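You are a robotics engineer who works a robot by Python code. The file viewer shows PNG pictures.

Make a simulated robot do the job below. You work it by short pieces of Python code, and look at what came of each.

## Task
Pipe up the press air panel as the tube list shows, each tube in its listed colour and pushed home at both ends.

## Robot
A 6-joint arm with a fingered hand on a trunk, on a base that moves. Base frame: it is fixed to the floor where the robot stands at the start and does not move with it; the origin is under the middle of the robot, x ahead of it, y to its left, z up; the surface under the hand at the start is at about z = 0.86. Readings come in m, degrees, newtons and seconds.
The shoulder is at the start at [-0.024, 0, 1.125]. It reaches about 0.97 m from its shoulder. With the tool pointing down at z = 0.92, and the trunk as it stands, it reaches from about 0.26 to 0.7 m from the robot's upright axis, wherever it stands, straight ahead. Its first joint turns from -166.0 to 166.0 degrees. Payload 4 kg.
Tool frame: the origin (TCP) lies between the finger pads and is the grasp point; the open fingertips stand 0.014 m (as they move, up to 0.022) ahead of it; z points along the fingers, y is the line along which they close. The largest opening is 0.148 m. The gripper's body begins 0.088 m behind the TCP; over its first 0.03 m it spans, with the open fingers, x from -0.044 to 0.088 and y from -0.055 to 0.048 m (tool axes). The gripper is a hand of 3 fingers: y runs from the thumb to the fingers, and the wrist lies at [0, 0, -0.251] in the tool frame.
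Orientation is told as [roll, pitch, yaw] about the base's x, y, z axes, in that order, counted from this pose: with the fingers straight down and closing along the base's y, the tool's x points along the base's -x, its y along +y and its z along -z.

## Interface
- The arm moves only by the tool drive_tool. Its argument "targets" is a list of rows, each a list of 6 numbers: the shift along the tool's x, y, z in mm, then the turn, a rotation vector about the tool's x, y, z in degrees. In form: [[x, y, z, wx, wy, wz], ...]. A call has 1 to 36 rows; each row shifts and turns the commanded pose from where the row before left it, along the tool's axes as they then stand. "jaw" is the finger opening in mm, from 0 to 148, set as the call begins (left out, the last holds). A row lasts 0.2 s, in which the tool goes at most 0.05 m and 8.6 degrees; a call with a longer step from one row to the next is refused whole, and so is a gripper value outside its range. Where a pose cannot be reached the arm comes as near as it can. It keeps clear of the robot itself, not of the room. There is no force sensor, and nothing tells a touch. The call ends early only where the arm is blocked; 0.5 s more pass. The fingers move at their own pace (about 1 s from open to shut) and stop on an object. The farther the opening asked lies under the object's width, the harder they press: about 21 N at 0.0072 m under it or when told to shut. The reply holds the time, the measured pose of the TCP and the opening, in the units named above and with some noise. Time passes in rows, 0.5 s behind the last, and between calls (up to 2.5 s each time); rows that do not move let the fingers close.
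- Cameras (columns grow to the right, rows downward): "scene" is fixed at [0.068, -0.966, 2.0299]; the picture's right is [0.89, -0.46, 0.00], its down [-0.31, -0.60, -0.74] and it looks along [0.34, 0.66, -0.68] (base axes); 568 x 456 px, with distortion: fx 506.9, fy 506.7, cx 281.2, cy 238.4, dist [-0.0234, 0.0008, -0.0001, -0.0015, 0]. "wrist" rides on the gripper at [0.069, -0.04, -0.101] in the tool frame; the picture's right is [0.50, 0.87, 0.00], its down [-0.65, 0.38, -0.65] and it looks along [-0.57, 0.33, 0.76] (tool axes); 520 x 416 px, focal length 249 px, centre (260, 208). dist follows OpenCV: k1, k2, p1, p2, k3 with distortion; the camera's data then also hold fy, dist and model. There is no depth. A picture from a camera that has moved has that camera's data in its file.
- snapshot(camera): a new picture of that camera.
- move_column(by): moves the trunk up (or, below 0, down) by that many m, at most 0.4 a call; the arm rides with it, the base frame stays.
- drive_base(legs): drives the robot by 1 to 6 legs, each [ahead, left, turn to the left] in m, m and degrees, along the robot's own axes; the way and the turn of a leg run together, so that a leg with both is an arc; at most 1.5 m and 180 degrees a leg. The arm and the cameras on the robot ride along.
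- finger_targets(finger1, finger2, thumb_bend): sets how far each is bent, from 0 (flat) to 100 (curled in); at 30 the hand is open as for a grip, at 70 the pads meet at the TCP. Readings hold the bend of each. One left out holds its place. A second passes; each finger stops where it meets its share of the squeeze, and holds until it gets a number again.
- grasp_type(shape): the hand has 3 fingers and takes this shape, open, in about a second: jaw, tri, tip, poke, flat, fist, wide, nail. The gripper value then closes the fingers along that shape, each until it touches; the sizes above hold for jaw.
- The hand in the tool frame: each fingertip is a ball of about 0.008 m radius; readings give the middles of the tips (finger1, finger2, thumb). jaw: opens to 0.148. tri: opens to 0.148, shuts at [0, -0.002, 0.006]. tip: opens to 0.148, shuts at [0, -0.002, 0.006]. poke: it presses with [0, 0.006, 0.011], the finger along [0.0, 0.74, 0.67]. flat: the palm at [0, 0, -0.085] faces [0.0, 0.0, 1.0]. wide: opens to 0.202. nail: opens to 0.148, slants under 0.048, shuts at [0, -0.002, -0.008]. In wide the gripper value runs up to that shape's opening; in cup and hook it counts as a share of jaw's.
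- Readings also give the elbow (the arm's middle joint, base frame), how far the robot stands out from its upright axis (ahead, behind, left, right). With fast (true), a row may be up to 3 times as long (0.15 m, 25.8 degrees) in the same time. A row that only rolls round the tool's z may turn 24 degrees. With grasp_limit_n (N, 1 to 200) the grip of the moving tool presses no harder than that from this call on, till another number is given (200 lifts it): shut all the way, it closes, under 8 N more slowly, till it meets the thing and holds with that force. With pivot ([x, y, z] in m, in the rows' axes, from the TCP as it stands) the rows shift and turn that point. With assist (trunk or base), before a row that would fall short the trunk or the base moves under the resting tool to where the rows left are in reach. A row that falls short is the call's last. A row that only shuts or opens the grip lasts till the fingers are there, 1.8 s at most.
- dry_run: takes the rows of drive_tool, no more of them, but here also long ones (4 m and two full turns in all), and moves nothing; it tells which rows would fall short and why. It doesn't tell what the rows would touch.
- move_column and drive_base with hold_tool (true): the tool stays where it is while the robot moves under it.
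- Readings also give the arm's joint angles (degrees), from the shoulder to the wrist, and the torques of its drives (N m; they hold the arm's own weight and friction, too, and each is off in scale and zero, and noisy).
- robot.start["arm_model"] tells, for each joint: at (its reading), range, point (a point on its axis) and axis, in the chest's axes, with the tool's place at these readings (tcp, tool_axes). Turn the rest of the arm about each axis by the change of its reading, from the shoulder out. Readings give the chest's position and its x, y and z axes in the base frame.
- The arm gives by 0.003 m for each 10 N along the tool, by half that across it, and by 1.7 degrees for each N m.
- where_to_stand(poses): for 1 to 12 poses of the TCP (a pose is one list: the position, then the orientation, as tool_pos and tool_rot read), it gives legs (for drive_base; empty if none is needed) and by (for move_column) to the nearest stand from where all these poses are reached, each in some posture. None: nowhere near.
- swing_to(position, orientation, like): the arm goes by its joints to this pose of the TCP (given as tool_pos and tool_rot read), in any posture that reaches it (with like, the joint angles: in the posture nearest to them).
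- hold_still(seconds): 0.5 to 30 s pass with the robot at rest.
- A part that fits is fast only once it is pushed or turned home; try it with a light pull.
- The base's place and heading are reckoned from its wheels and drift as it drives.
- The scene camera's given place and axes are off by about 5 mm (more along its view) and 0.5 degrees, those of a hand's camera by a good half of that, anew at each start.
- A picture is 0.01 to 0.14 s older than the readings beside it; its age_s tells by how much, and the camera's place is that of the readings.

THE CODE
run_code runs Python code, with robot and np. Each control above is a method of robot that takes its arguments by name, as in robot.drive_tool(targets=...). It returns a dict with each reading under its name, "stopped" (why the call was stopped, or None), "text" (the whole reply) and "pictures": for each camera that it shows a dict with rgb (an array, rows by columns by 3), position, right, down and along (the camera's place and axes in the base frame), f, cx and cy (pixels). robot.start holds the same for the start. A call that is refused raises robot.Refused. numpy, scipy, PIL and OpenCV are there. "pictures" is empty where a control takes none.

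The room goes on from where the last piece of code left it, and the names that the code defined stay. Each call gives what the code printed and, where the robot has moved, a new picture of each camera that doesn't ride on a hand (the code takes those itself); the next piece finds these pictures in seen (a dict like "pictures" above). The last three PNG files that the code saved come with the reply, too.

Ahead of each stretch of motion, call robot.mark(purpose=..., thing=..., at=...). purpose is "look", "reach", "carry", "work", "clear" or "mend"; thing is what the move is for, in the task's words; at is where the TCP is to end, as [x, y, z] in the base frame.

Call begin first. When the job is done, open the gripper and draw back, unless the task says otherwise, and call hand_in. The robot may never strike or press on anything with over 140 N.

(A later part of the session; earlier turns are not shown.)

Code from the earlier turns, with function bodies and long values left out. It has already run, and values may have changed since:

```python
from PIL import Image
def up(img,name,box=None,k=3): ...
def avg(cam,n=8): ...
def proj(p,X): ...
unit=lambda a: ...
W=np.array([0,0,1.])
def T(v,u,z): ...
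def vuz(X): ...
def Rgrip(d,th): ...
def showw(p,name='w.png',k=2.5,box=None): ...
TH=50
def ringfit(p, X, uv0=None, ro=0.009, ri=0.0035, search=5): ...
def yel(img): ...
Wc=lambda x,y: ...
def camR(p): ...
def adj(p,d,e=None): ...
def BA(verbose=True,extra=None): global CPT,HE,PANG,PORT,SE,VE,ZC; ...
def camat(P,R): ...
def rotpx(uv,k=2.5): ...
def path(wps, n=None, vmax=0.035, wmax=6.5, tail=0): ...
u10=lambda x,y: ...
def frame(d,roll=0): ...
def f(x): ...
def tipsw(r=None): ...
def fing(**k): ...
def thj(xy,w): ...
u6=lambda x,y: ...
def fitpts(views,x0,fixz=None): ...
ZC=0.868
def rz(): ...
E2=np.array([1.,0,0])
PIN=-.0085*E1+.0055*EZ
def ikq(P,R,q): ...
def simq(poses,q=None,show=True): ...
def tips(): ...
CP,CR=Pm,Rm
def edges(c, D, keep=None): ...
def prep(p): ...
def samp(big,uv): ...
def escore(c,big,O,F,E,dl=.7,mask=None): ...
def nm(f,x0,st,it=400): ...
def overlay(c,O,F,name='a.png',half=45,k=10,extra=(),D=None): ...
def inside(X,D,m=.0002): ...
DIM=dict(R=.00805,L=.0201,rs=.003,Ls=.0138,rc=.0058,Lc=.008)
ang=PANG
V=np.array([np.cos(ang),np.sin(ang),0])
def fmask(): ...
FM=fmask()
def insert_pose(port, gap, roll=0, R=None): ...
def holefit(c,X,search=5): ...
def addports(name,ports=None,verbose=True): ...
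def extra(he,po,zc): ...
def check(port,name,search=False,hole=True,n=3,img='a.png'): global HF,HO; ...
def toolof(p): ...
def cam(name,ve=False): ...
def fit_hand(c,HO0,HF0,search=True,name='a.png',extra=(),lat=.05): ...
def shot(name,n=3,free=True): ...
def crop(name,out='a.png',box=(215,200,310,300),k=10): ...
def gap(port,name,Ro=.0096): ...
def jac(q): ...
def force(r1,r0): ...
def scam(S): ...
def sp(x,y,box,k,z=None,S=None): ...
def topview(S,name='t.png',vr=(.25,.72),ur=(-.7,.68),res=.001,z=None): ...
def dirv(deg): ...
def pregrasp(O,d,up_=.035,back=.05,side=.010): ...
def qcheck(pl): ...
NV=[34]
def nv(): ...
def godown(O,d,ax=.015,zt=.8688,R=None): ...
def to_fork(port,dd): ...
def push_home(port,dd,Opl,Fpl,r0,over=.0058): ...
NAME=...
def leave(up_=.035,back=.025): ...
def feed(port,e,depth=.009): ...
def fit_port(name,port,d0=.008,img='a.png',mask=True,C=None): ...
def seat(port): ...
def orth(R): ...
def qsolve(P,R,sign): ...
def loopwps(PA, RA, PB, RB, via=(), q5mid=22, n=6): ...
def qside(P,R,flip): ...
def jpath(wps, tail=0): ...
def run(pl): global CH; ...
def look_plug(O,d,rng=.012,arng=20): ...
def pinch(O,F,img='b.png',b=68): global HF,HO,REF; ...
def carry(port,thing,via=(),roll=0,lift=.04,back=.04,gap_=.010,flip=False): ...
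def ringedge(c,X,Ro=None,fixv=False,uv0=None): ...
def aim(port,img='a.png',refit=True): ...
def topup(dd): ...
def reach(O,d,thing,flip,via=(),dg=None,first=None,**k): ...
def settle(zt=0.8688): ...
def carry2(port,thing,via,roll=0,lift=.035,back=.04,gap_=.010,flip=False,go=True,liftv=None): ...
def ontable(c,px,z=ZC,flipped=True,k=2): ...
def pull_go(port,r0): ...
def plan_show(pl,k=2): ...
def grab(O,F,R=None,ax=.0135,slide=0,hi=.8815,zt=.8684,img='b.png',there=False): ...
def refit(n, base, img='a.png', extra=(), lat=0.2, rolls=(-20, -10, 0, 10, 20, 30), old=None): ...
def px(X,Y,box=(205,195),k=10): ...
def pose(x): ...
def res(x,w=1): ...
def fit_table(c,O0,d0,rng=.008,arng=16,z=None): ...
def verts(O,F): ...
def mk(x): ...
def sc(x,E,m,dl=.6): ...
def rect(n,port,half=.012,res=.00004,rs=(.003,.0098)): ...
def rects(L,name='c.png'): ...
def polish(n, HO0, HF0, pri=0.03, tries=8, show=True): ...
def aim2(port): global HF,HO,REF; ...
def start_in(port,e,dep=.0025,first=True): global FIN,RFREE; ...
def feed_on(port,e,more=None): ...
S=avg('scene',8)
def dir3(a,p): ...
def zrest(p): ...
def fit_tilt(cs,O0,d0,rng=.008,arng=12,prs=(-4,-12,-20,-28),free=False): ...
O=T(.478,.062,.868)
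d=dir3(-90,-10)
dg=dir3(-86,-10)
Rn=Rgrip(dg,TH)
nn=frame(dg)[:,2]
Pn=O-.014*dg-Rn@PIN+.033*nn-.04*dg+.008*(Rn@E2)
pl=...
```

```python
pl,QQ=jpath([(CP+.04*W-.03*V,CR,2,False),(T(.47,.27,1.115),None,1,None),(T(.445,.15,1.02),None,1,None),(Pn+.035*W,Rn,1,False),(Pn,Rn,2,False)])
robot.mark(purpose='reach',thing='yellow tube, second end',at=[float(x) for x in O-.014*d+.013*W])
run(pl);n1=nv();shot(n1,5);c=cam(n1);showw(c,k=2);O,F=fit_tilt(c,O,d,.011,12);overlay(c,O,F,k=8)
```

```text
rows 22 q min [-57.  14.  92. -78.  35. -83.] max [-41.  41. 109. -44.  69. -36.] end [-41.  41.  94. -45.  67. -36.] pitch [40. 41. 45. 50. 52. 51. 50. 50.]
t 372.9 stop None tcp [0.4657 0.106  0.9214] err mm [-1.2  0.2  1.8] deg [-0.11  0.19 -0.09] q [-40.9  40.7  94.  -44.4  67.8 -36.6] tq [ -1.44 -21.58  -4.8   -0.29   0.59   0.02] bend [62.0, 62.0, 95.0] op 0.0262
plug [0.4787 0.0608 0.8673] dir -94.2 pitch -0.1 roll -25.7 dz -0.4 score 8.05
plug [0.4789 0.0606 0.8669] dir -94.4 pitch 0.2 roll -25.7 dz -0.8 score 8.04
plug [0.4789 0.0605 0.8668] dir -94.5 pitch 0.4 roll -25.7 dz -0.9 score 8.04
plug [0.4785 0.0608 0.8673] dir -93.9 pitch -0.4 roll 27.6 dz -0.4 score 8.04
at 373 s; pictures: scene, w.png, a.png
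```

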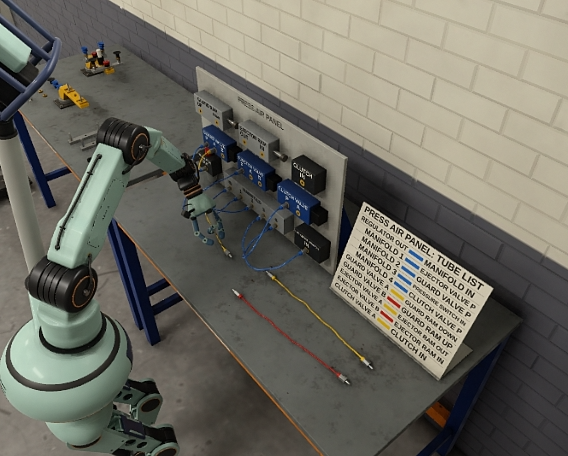

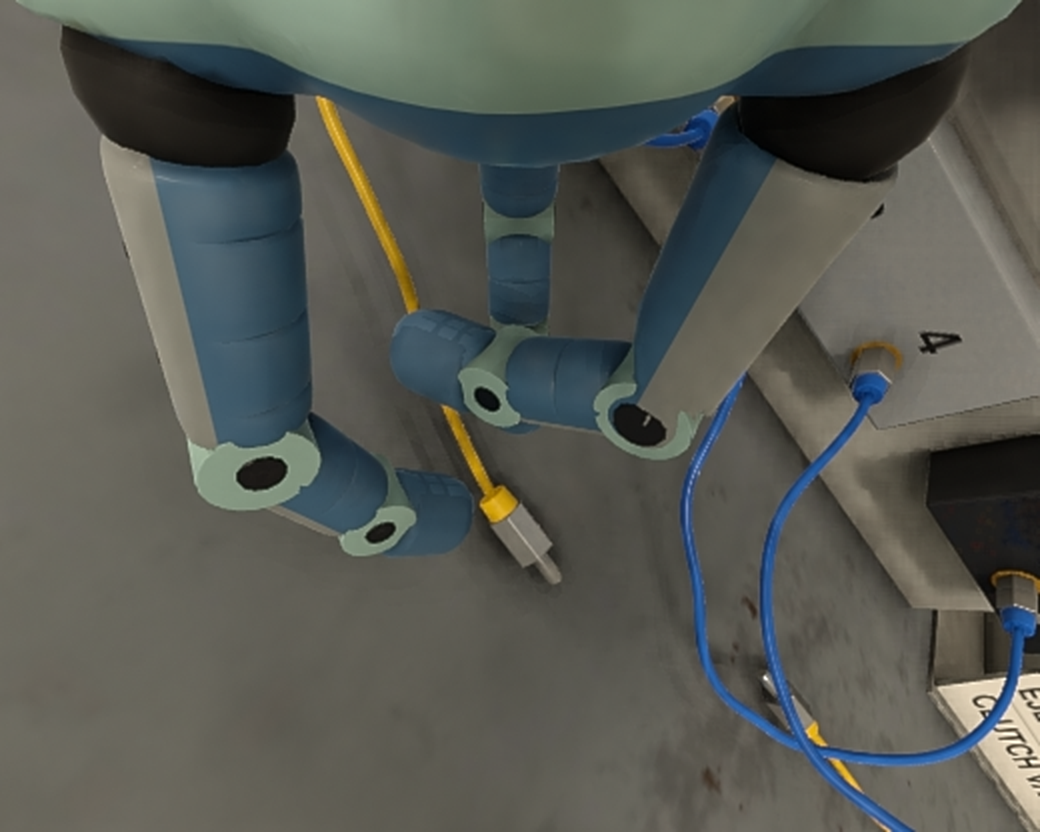

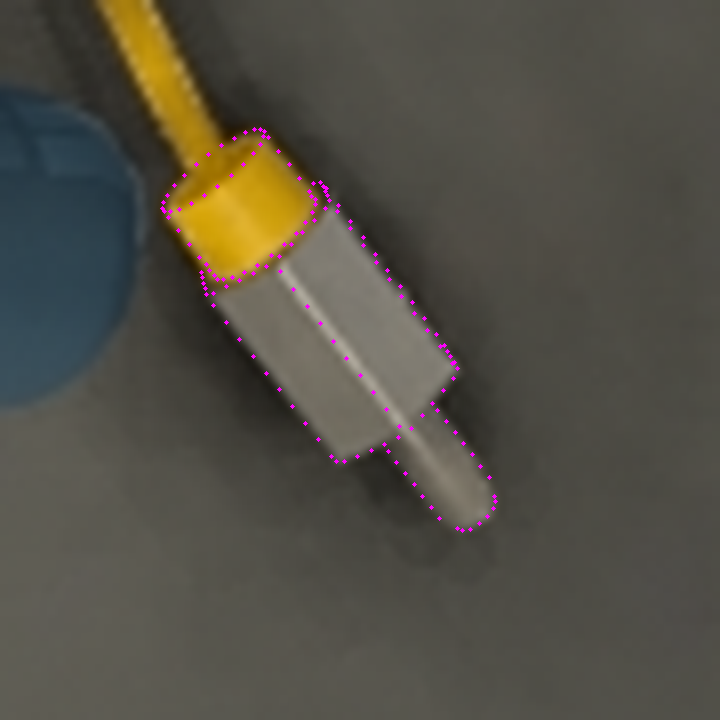

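```python
O[2]=ZC;F=frame(unit(F[:,0]*[1,1,0]),np.radians(-26))
grab(O,F,R=Rgrip(dirv(-90),TH),zt=.8691)
for ro in(0,-15,-25):
    Pi,Ri=insert_pose('GD',.010,ro);print(ro,np.round(qside(Pi,Ri,False)))
Pi,Ri=insert_pose('GD',.010,-15)
pl,QQ=jpath([(CP+.04*W-.012*V,CR,2,False),(T(.435,.10,1.03),None,1,None),(T(.47,.22,1.16),None,1,None),(Pi-.05*V,Ri,1,False),(Pi,Ri,2.5,False)],tail=1)
plan_show(pl)
```

```text
wrist [0.4797 0.2652 1.0428] cam [0.4107 0.1246 0.9771] q [-39.  51.   0.  88. -50.  74. -31.]
t 374.3 stop None tcp [0.4803 0.0743 0.8814] err mm [ 0.7  1.4 -0.1] deg [-0.    0.1   0.21] q [-39.1  50.7  87.5 -49.9  74.3 -31. ] tq [ -1.62 -22.88  -4.13  -0.37   0.75   0.09] bend [62.0, 62.0, 95.0] op 0.0265
open [[-14.4, -18.0, 1.2], [-17.7, 20.1, 1.3]]
t 375.4 stop None tcp [0.4804 0.0744 0.8815] err mm [0.7 1.4 0. ] deg [-0.    0.    0.21] q [-39.1  50.6  87.5 -49.9  74.3 -31. ] tq [ -1.58 -22.53  -4.73  -0.35   0.79   0.08] bend [64.0, 65.0, 96.0] op 0.0255
tips [[-8.9, 16.1, 6.4], [-9.1, -14.9, 5.5], [-24.6, 0.5, -27.7]] world [[0.4642, 0.0752, 0.8706], [0.4952, 0.0761, 0.871], [0.4797, 0.1114, 0.8805]]
tips z 0.8711 sink -2.0
t 376.1 stop None tcp [0.4794 0.0745 0.8808] err mm [-0.2  1.5  1.3] deg [-0.    0.    0.21] q [-39.   50.8  87.4 -49.9  74.2 -31. ] tq [ -1.64 -22.56  -4.23  -0.33   0.71   0.1 ] bend [64.0, 65.0, 96.0] op 0.0255
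settled [[-13.3, -16.4, 2.2], [-15.3, 14.8, 3.9]]
t 377.1 stop None tcp [0.4794 0.0745 0.8807] err mm [-0.2  1.5  1.2] deg [-0.    0.    0.21] q [-39.   50.8  87.4 -49.9  74.2 -31. ] tq [ -1.44 -22.63  -4.67  -0.34   0.84   0.09] bend [66.0, 66.0, 95.0] op 0.0279
tips [[-6.4, 13.6, 7.8], [-5.6, -13.2, 7.7], [-24.6, 0.5, -27.7]] world [[0.4659, 0.0726, 0.8708], [0.4927, 0.0723, 0.8715], [0.4788, 0.1115, 0.8797]]
tip distance 26.8
held: score 8.00 pitch up -1.1 yaw left -1.6 roll -23.6; pinch in plug frame [-15.1  -0.1   2.6] tip(tool) [10.2  2.  31.8] spread [0.0, 0.1, 0.1, 0.1]
0 [ -51.   20.    0.   87.  -61.   38. -105.]
-15 [ -55.   25.    0.   81.  -64.   50. -113.]
-25 [ -57.   29.    0.   77.  -67.   58. -119.]
rows 24 q min [ -58.   11.   81.  -66.   50. -113.] max [-39.  50. 109. -49.  75. -31.] end [ -55.   25.   81.  -64.   50. -113.] pitch [40. 40. 43. 46. 46. 43. 39. 38.]
[0.477 0.073 0.889] wrist [0.477 0.265 1.05 ] cam [0.408 0.125 0.984] dir -90 pitch 0
[0.47  0.074 0.913] wrist [0.468 0.266 1.075] cam [0.401 0.124 1.009] dir -89 pitch 0
[0.459 0.08  0.948] wrist [0.444 0.268 1.113] cam [0.389 0.122 1.048] dir -83 pitch -1
[0.446 0.091 0.991] wrist [0.407 0.269 1.163] cam [0.376 0.117 1.096] dir -73 pitch -3
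[0.438 0.108 1.037] wrist [0.368 0.271 1.215] cam [0.367 0.116 1.144] dir -61 pitch -5
[0.448 0.144 1.077] wrist [0.344 0.282 1.259] cam [0.377 0.133 1.184] dir -48 pitch -7
[0.459 0.181 1.118] wrist [0.325 0.292 1.299] cam [0.391 0.155 1.224] dir -35 pitch -6
[0.472 0.219 1.155] wrist [0.313 0.303 1.331] cam [0.409 0.182 1.261] dir -23 pitch -5
[0.503 0.266 1.174] wrist [0.327 0.327 1.341] cam [0.446 0.223 1.281] dir -12 pitch -2
[0.536 0.309 1.187] wrist [0.345 0.352 1.345] cam [0.483 0.265 1.296] dir -2 pitch 0
[0.565 0.326 1.192] wrist [0.37  0.362 1.346] cam [0.513 0.283 1.302] dir 2 pitch 1
[0.588 0.326 1.192] wrist [0.393 0.362 1.346] cam [0.537 0.283 1.302] dir 2 pitch 1
[0.598 0.326 1.192] wrist [0.402 0.362 1.346] cam [0.546 0.283 1.302] dir 2 pitch 1
[0.598 0.326 1.192] wrist [0.402 0.362 1.346] cam [0.546 0.283 1.302] dir 2 pitch 1
at 377 s; pictures: scene, b.png
```

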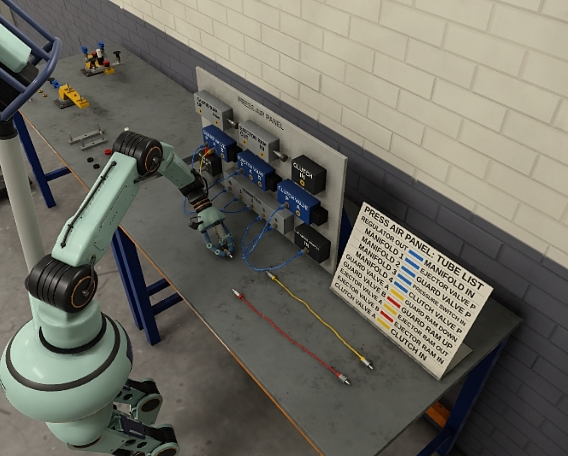

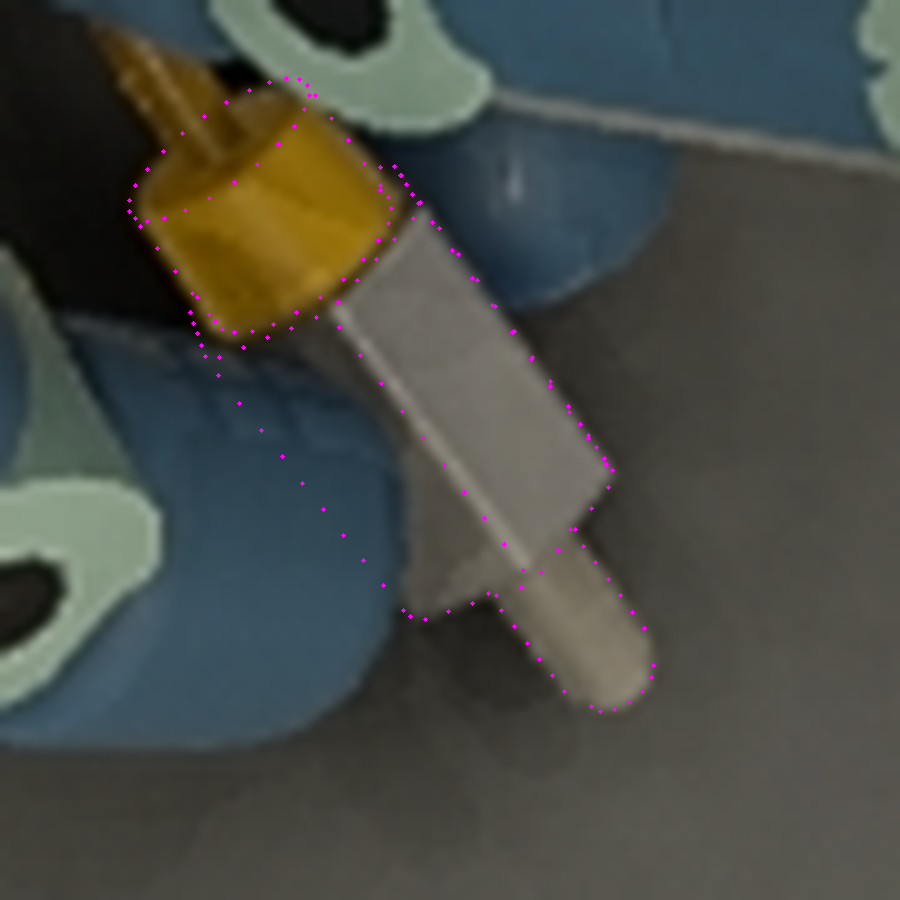

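```python
robot.mark(purpose='carry',thing='yellow tube, second end to '+NAME['GD'],at=[float(x) for x in Pi])
run(pl);tips();e=aim2('GD')
showw(cam('W%d'%NV[0]),k=2)
S=avg('scene',3);up(S['rgb'],'s.png',(130,70,300,260),5)
```

```text
t 382.6 stop None tcp [0.5985 0.3285 1.1934] err mm [0.8 2.2 0.9] deg [ 0.1   0.16 -0.08] q [ -54.7   25.4   80.4  -63.5   50.4 -113.4] tq [ -1.38 -19.39  -7.92  -0.68  -0.03   0.06] bend [65.0, 66.0, 96.0] op 0.0276
tips [[-6.4, 13.6, 7.8], [-7.0, -12.2, 8.1], [-24.6, 0.5, -27.7]] world [[0.6009, 0.3129, 1.1873], [0.6, 0.3376, 1.1801], [0.5615, 0.3266, 1.1922]]
score 8.18 pitch -2.5 yaw -0.5 roll 21 pinch [-15.6   0.8   2.8] tip(tool) [ 8.9  1.  33.1]
score 8.08 pitch -0.6 yaw -1.6 roll 21 pinch [-15.2   0.8   3. ] tip(tool) [ 9.3  1.5 32.3]
score 8.05 pitch -0.6 yaw -1.6 roll 21 pinch [-15.2   0.8   3. ] tip(tool) [ 9.3  1.5 32.3]
score 8.02 pitch -0.5 yaw -1.7 roll 21 pinch [-15.3   0.7   3.1] tip(tool) [ 9.3  1.4 32.4]
 7.84 pitch -2.0 yaw -1.0 [-16.1  -0.5   3.7] [ 8.8  0.7 33.8]
 7.83 pitch -2.1 yaw -0.9 [-16.2  -0.6   3.8] [ 8.7  0.6 33.9]
 7.83 pitch -2.1 yaw -0.9 [-16.1  -0.5   3.7] [ 8.8  0.7 33.8]
 7.81 pitch -2.5 yaw -0.5 [-15.6   0.    2.9] [ 8.9  1.  33.1]
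W174 ring R 9.64 n 72 ring-map [ 0.1 -0.  -1.2] size-plane 0.3 tip shift [0. 0. 0.] 
port - tip mm [ 9.15 -2.34  1.31] axis left 0.4 up -1.2 deg
at 383 s; pictures: scene, a.png, w.png, s.png
```

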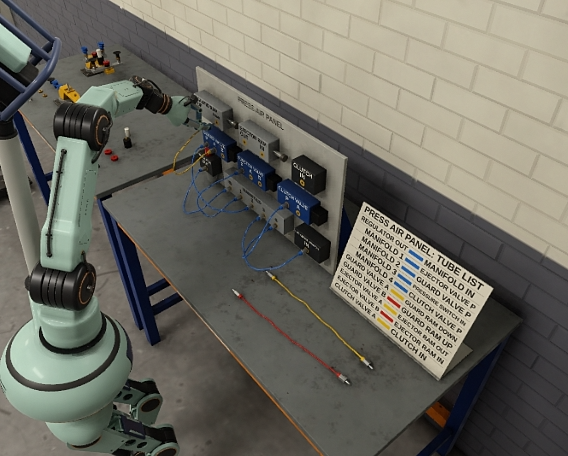

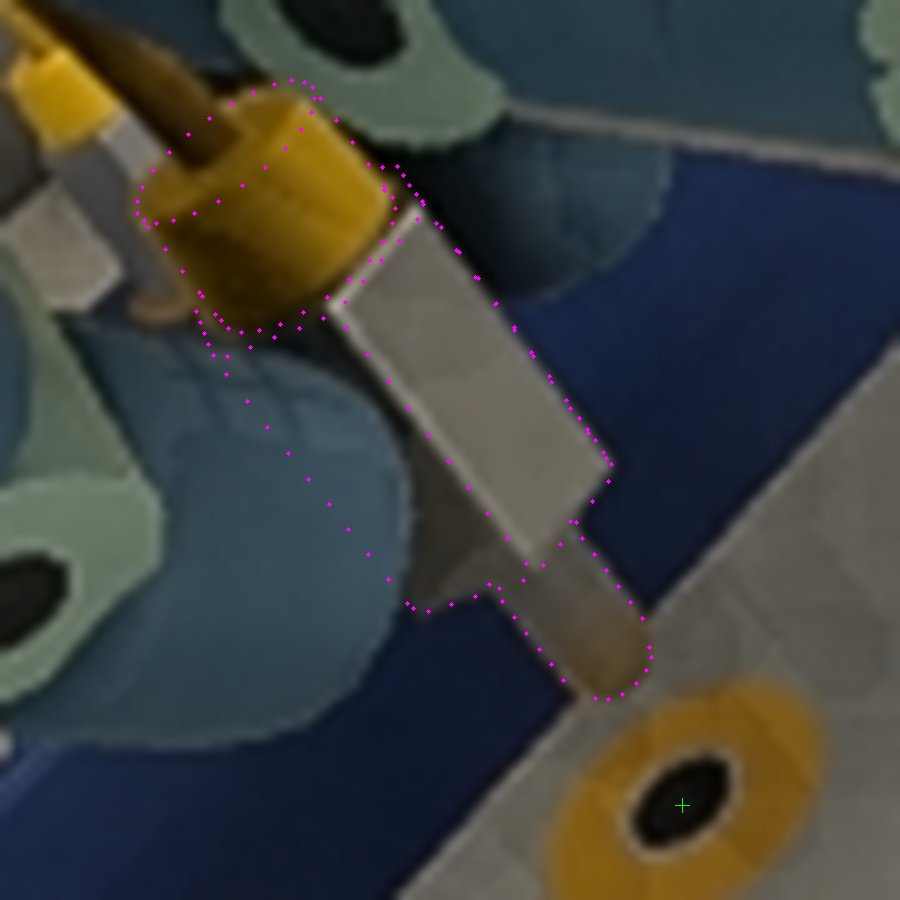

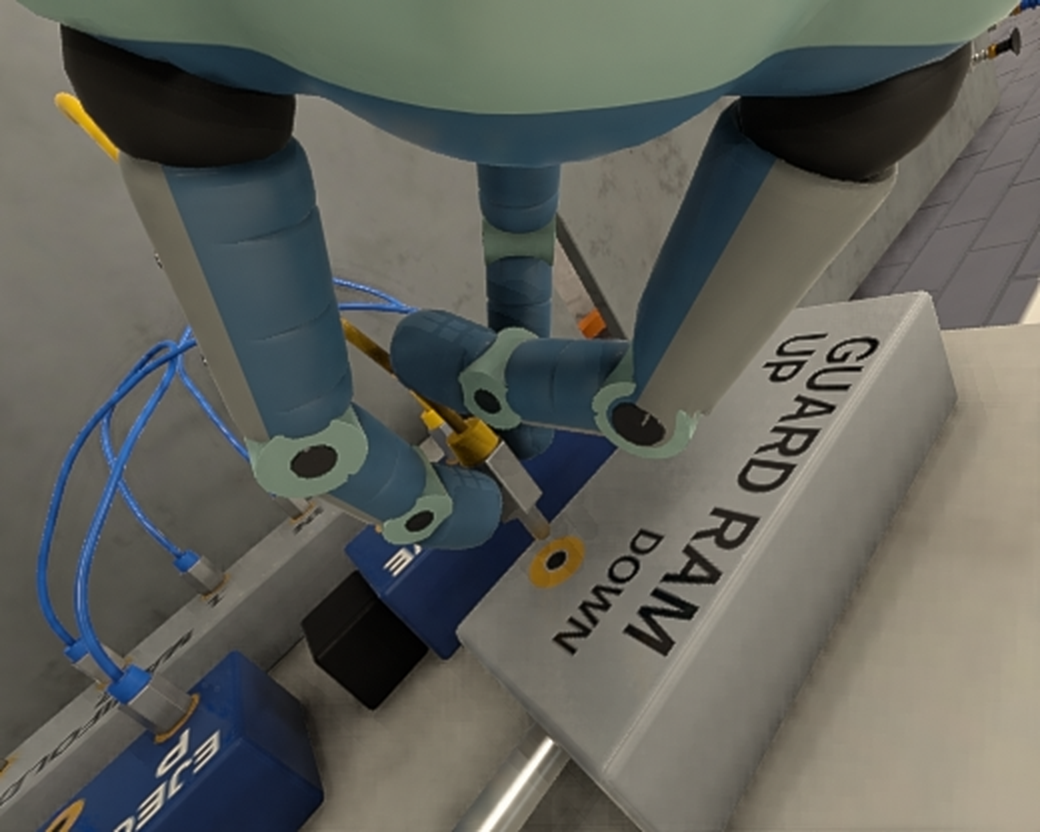

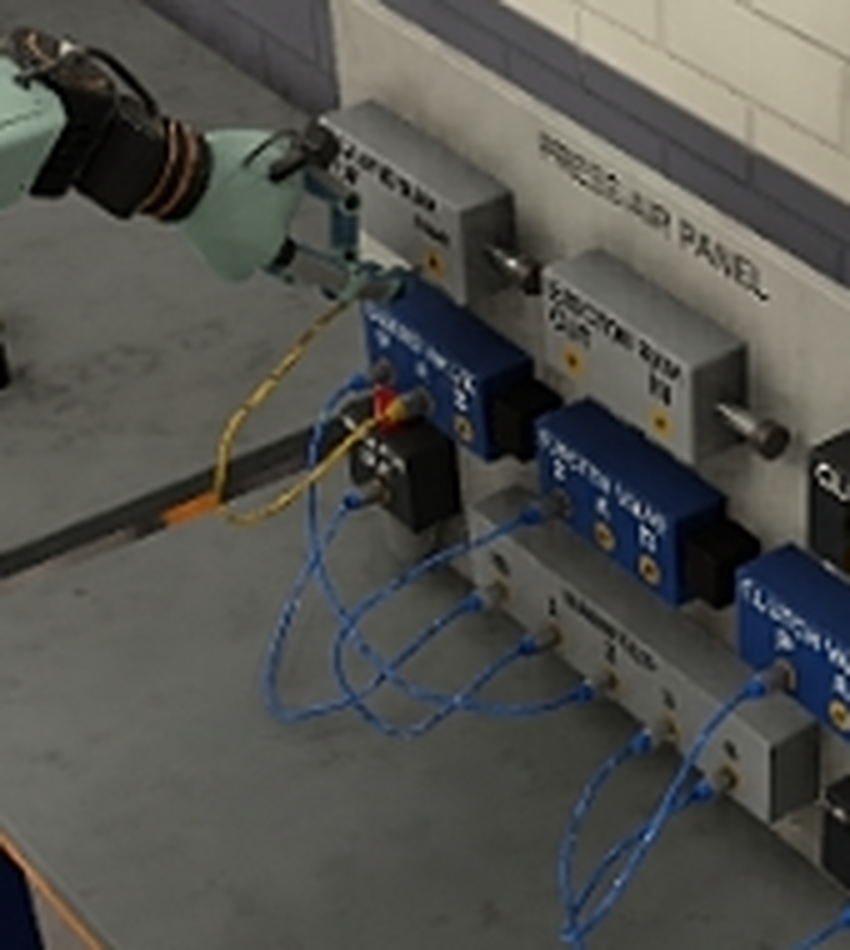

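```python
e=start_in('GD',e)
```

```text
t 383.5 stop None tcp [0.6054 0.3248 1.1941] err mm [0.3 0.9 0.3] deg [ 0.1   0.16 -0.08] q [ -54.    25.9   79.1  -62.9   50.2 -114.6] tq [ -1.29 -19.29  -7.84  -0.61  -0.01   0.07] bend [65.0, 66.0, 95.0] op 0.0276
W175 ring R 9.74 n 66 ring-map [-0.2 -0.7 -1.8] size-plane -0.6 tip shift [0. 0. 0.] 
port - tip mm [ 1.84  0.17 -0.55] axis left 0.4 up -1.2 deg
t 384.3 stop None tcp [0.6102 0.3245 1.1938] err mm [0.8 0.4 0.4] deg [ 0.1   0.16 -0.08] q [ -53.7   26.5   78.1  -62.6   50.2 -115.4] tq [ -1.42 -19.5   -8.27  -0.67  -0.18   0.05] bend [65.0, 66.0, 94.0] op 0.0276
force [0.5 0.5 0.3]
tips [[-6.9, 13.4, 8.2], [-7.0, -12.2, 8.1], [-24.6, 0.5, -27.7]] world [[0.6126, 0.3089, 1.1871], [0.6118, 0.3336, 1.1805], [0.5732, 0.3226, 1.1926]]
W176 ring R 9.79 n 64 ring-map [-0.3 -0.6 -1.5] size-plane -0.9 tip shift [0. 0. 0.] 
port - tip mm [-2.39 -0.1  -0.51] axis left 0.4 up -1.2 deg
W175 [ 0.56  0.25 -0.79]
W176 [ 0.54  0.25 -0.8 ]
at 384 s; pictures: scene, c.png, b.png, a.png
```

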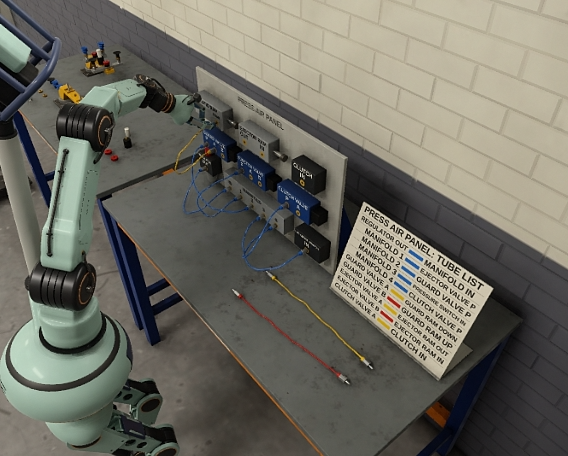

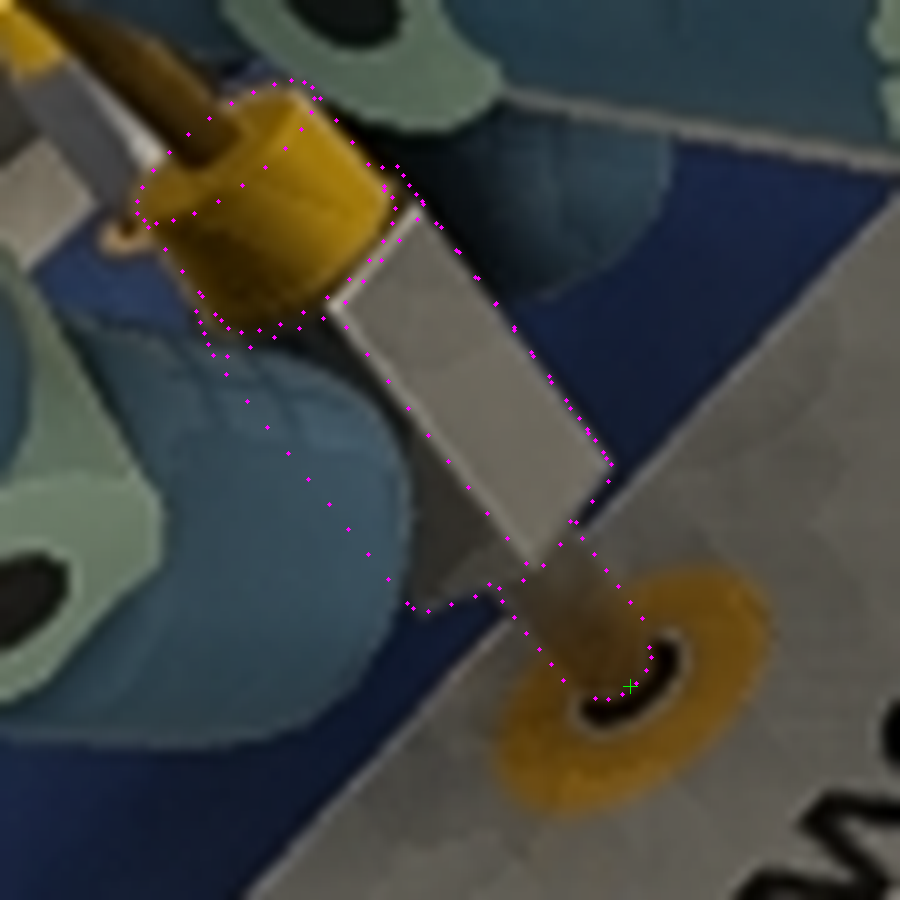

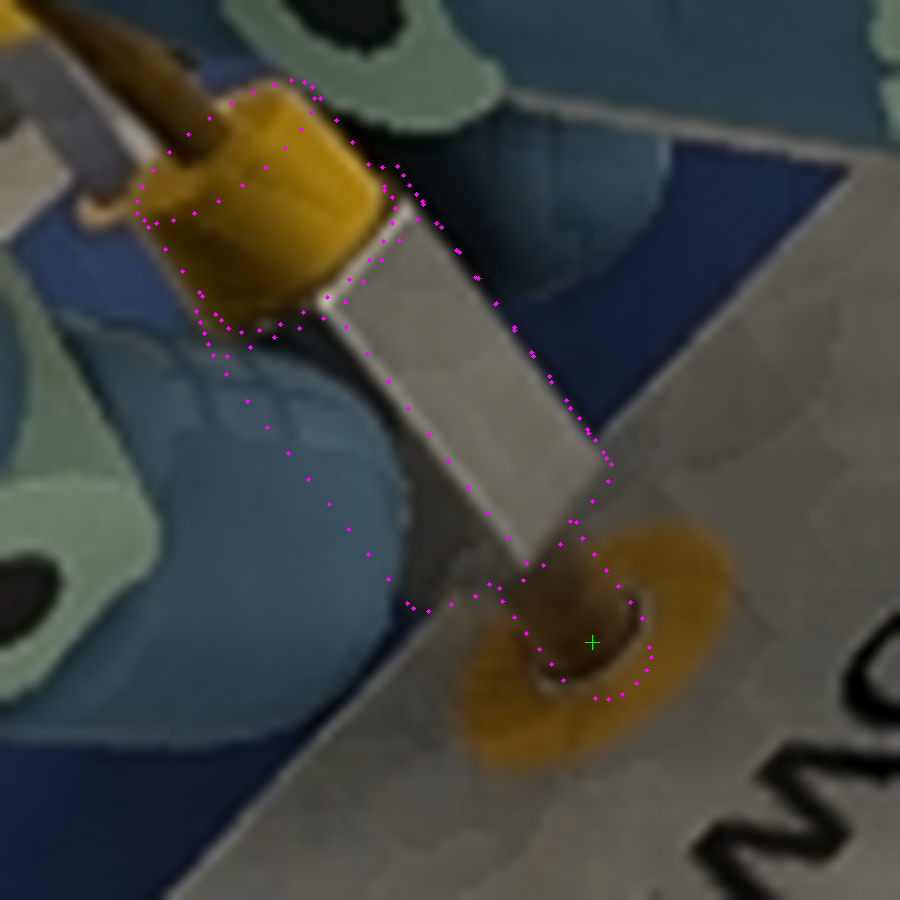

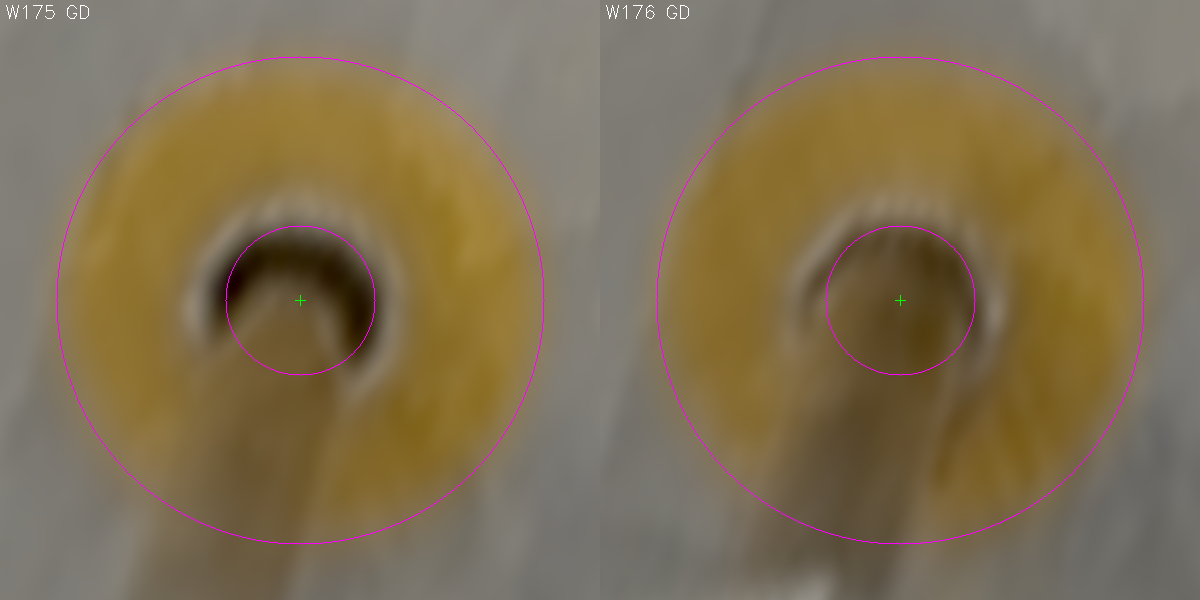

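```python
print(vuz(CP), e)
```

```text
[0.6094 0.324  1.1934] [-0.0023 -0.0006 -0.0005]
at 384 s; pictures: none, as the robot has not moved
```

```python
dd=feed_on('GD',e);print(dd)
if .004<dd<.0085: S=seat('GD')
```

```text
W176 shoulder off face 11.6 mm roll,pitch,yaw [21.1 -1.1 -0.3] score 7.47 pinch in plug [-16.    0.1   5.4] ring-map [-0.  -0.5 -2. ]
t 385.2 stop None tcp [0.614  0.3244 1.1941] err mm [-2.   0.2  0.2] deg [ 0.1   0.16 -0.08] q [ -53.4   27.1   76.9  -61.9   50.2 -116.4] tq [ -0.48 -20.07  -8.33  -1.01  -0.28   0.06] bend [65.0, 66.0, 96.0] op 0.0273
fed 6.6 force [2.9 0.2 0.5]
tips [[-6.9, 13.4, 8.2], [-8.0, -11.5, 7.9], [-24.6, 0.5, -27.7]] world [[0.6164, 0.3088, 1.1874], [0.6148, 0.3326, 1.1803], [0.577, 0.3225, 1.1929]]
W177 shoulder off face 7.4 mm roll,pitch,yaw [20.5 -0.6  0.5] score 7.77 pinch in plug [-15.7   0.1   5.9] ring-map [-0.  -0.1 -2.7]
0.007433159818906618
t 386.6 stop None tcp [0.6161 0.3242 1.1955] err mm [0.2 0.  1.6] deg [ 0.11  0.06 -0.15] q [ -53.3   27.1   76.8  -62.1   50.1 -116.3] tq [ -1.77 -20.19  -7.86  -0.57  -0.03   0.09] bend [62.0, 62.0, 96.0] op 0.0262
tips [[-10.5, 19.2, 5.5], [-11.4, -19.3, 5.6], [-24.6, 0.5, -27.7]] world [[0.6142, 0.3026, 1.1892], [0.6128, 0.3396, 1.1786], [0.5791, 0.3224, 1.1942]]
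W178 shoulder off face 6.7 mm roll,pitch,yaw [20.2 -3.5  0.9] score 6.66 pinch in plug [-18.2   0.8   4.7] ring-map [-0.  -1.  -1.3]
to fork [-23.4  -1.8  -8.3]
t 387.6 stop None tcp [0.5944 0.3243 1.1872] err mm [1.8 1.9 1.6] deg [ 0.11 -0.04 -0.03] q [ -54.7   24.7   82.5  -64.7   49.8 -111.7] tq [ -1.48 -18.69  -7.99  -0.5    0.18   0.04] bend [62.0, 62.0, 95.0] op 0.0265
t 388.8 stop None tcp [0.5944 0.3241 1.187 ] err mm [1.8 1.7 1.4] deg [ 0.11  0.06 -0.05] q [ -54.7   24.7   82.4  -64.6   49.9 -111.8] tq [ -1.68 -19.48  -8.08  -0.74  -0.05   0.09] bend [69.0, 69.0, 98.0] op 0.0255
tips [[-4.0, 7.8, 5.9], [-3.4, -9.1, 6.7], [-24.6, 0.5, -27.7]] world [[0.5967, 0.3148, 1.1824], [0.5972, 0.3312, 1.178], [0.5574, 0.3222, 1.1857]]
W179 shoulder off face 5.7 mm roll,pitch,yaw [17.6 -1.9 -4.3] score 6.91 pinch in plug [-37.   -2.    1.1] ring-map [-0.  -1.  -1.2]
t 390.4 stop None tcp [0.6007 0.3236 1.1856] err mm [-5.3  1.3 -0. ] deg [ 0.1   0.25 -0.2 ] q [ -54.    25.9   80.6  -63.6   49.7 -113.2] tq [  1.41 -20.68 -11.07  -2.37  -1.14   0.15] bend [70.0, 70.0, 94.0] op 0.0287
push 13.5 mm, force [13.5  2.   2.3]
tips [[-3.4, 8.1, 4.5], [-1.3, -7.5, 5.1], [-23.8, -0.5, -31.5]] world [[0.6023, 0.3144, 1.1824], [0.6037, 0.3299, 1.1796], [0.5613, 0.3235, 1.1872]]
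W180 shoulder off face -0.6 mm roll,pitch,yaw [16.6 -1.6 -1.9] score 6.66 pinch in plug [-36.4  -1.    2.1] ring-map [-0.   0.7 -1.7]
t 391.3 stop None tcp [0.5962 0.3244 1.1871] err mm [2.1 2.  1.5] deg [ 0.11 -0.04 -0.03] q [ -54.5   24.8   82.5  -64.8   49.6 -111.7] tq [ -2.92 -19.13  -6.3   -0.09   0.29   0.13] bend [68.0, 67.0, 95.0] op 0.0291
pull [-3.9  0.3 -0.2]
t 392.7 stop None tcp [0.5936 0.3238 1.1872] err mm [-0.4  1.5  1.6] deg [ 0.11  0.06 -0.05] q [ -54.6   24.8   82.4  -64.6   49.7 -111.8] tq [ -1.81 -19.27  -7.71  -0.58   0.08   0.06] bend [62.0, 62.0, 95.0] op 0.0284
tips [[-10.9, 20.1, 6.6], [-10.9, -20.3, 5.8], [-25.0, -0.3, -30.1]] world [[0.5924, 0.3011, 1.1802], [0.5907, 0.3403, 1.1703], [0.5545, 0.323, 1.1869]]
W181 shoulder off face 0.7 mm roll,pitch,yaw [17.  -1.6 -1.7] score 7.31 pinch in plug [-45.8  -2.2  -4.8] ring-map [-0.  -1.2 -1.2]
at 393 s; pictures: scene, b.png, a.png, t.png
```

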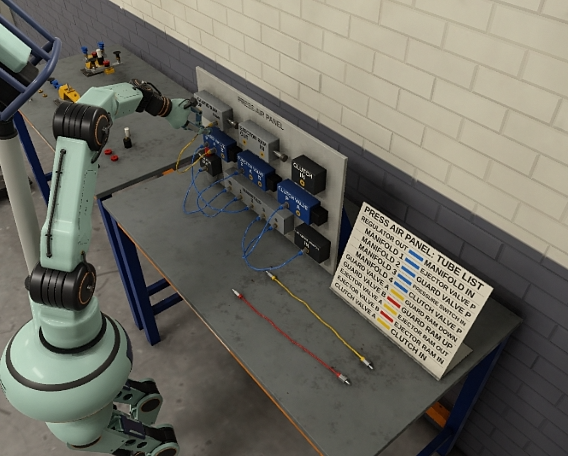

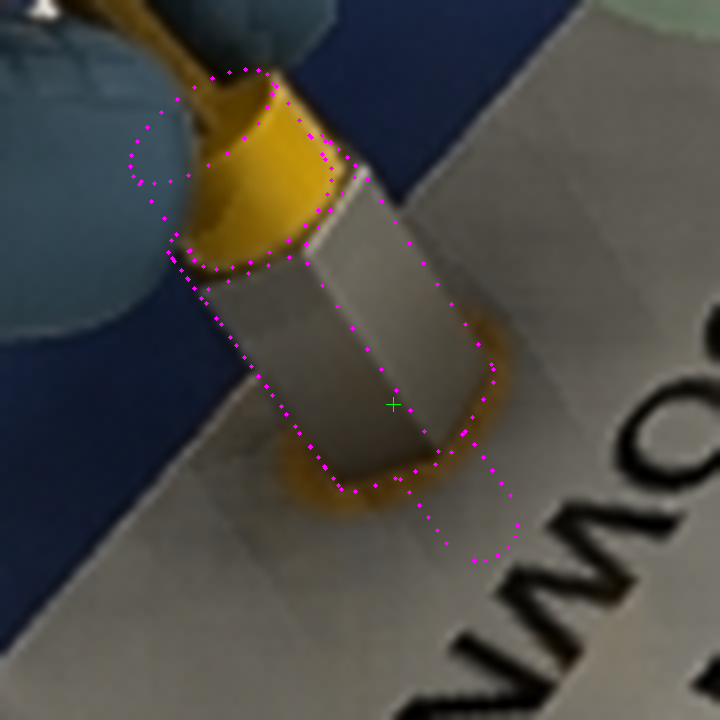

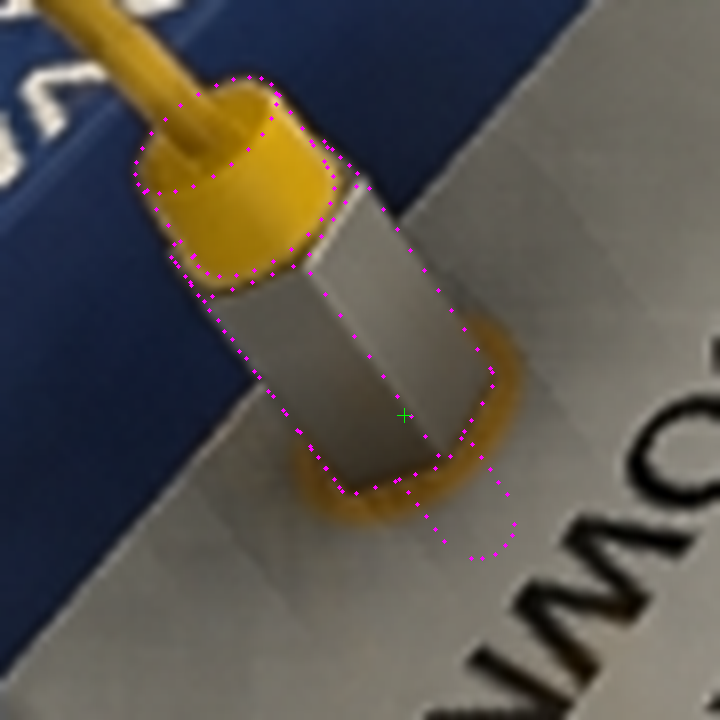

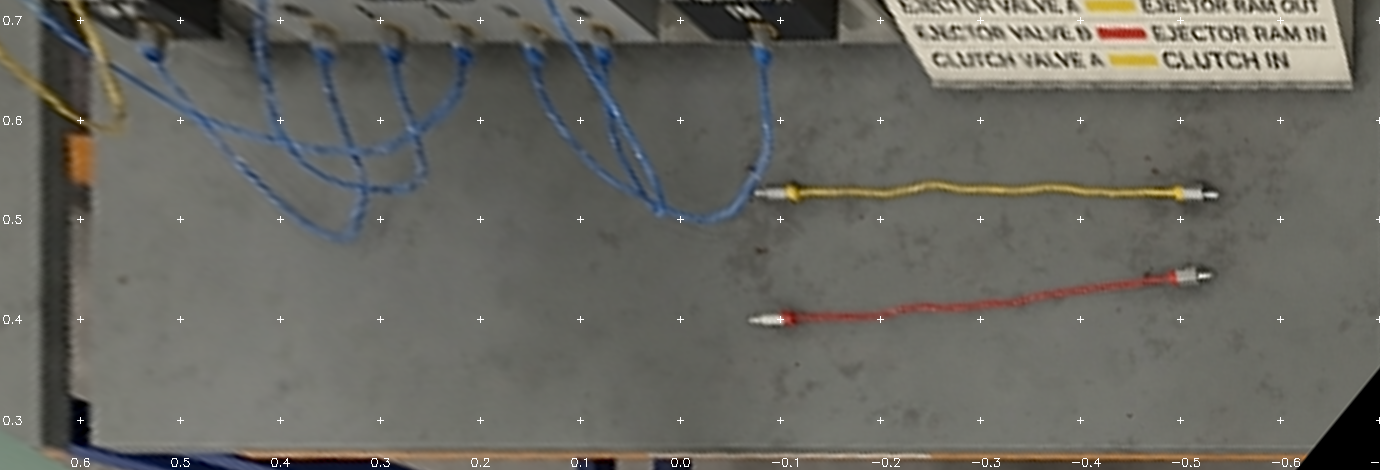

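```python
s0=robot.start['pictures']
print(s0.keys())
im=s0['scene']['rgb'];Image.fromarray(((im/255)**.7*255).astype(np.uint8)).resize((568*3,456*3),Image.LANCZOS).save('a.png')
im=S['rgb'];Image.fromarray(((im/255)**.7*255).astype(np.uint8)).resize((568*3,456*3),Image.LANCZOS).save('b.png')
im=s0['wrist']['rgb'];Image.fromarray(((im/255)**.7*255).astype(np.uint8)).resize((520*2,416*2),Image.LANCZOS).save('c.png')
```

```text
dict_keys(['scene', 'wrist'])
at 393 s; pictures: a.png, b.png, c.png
```

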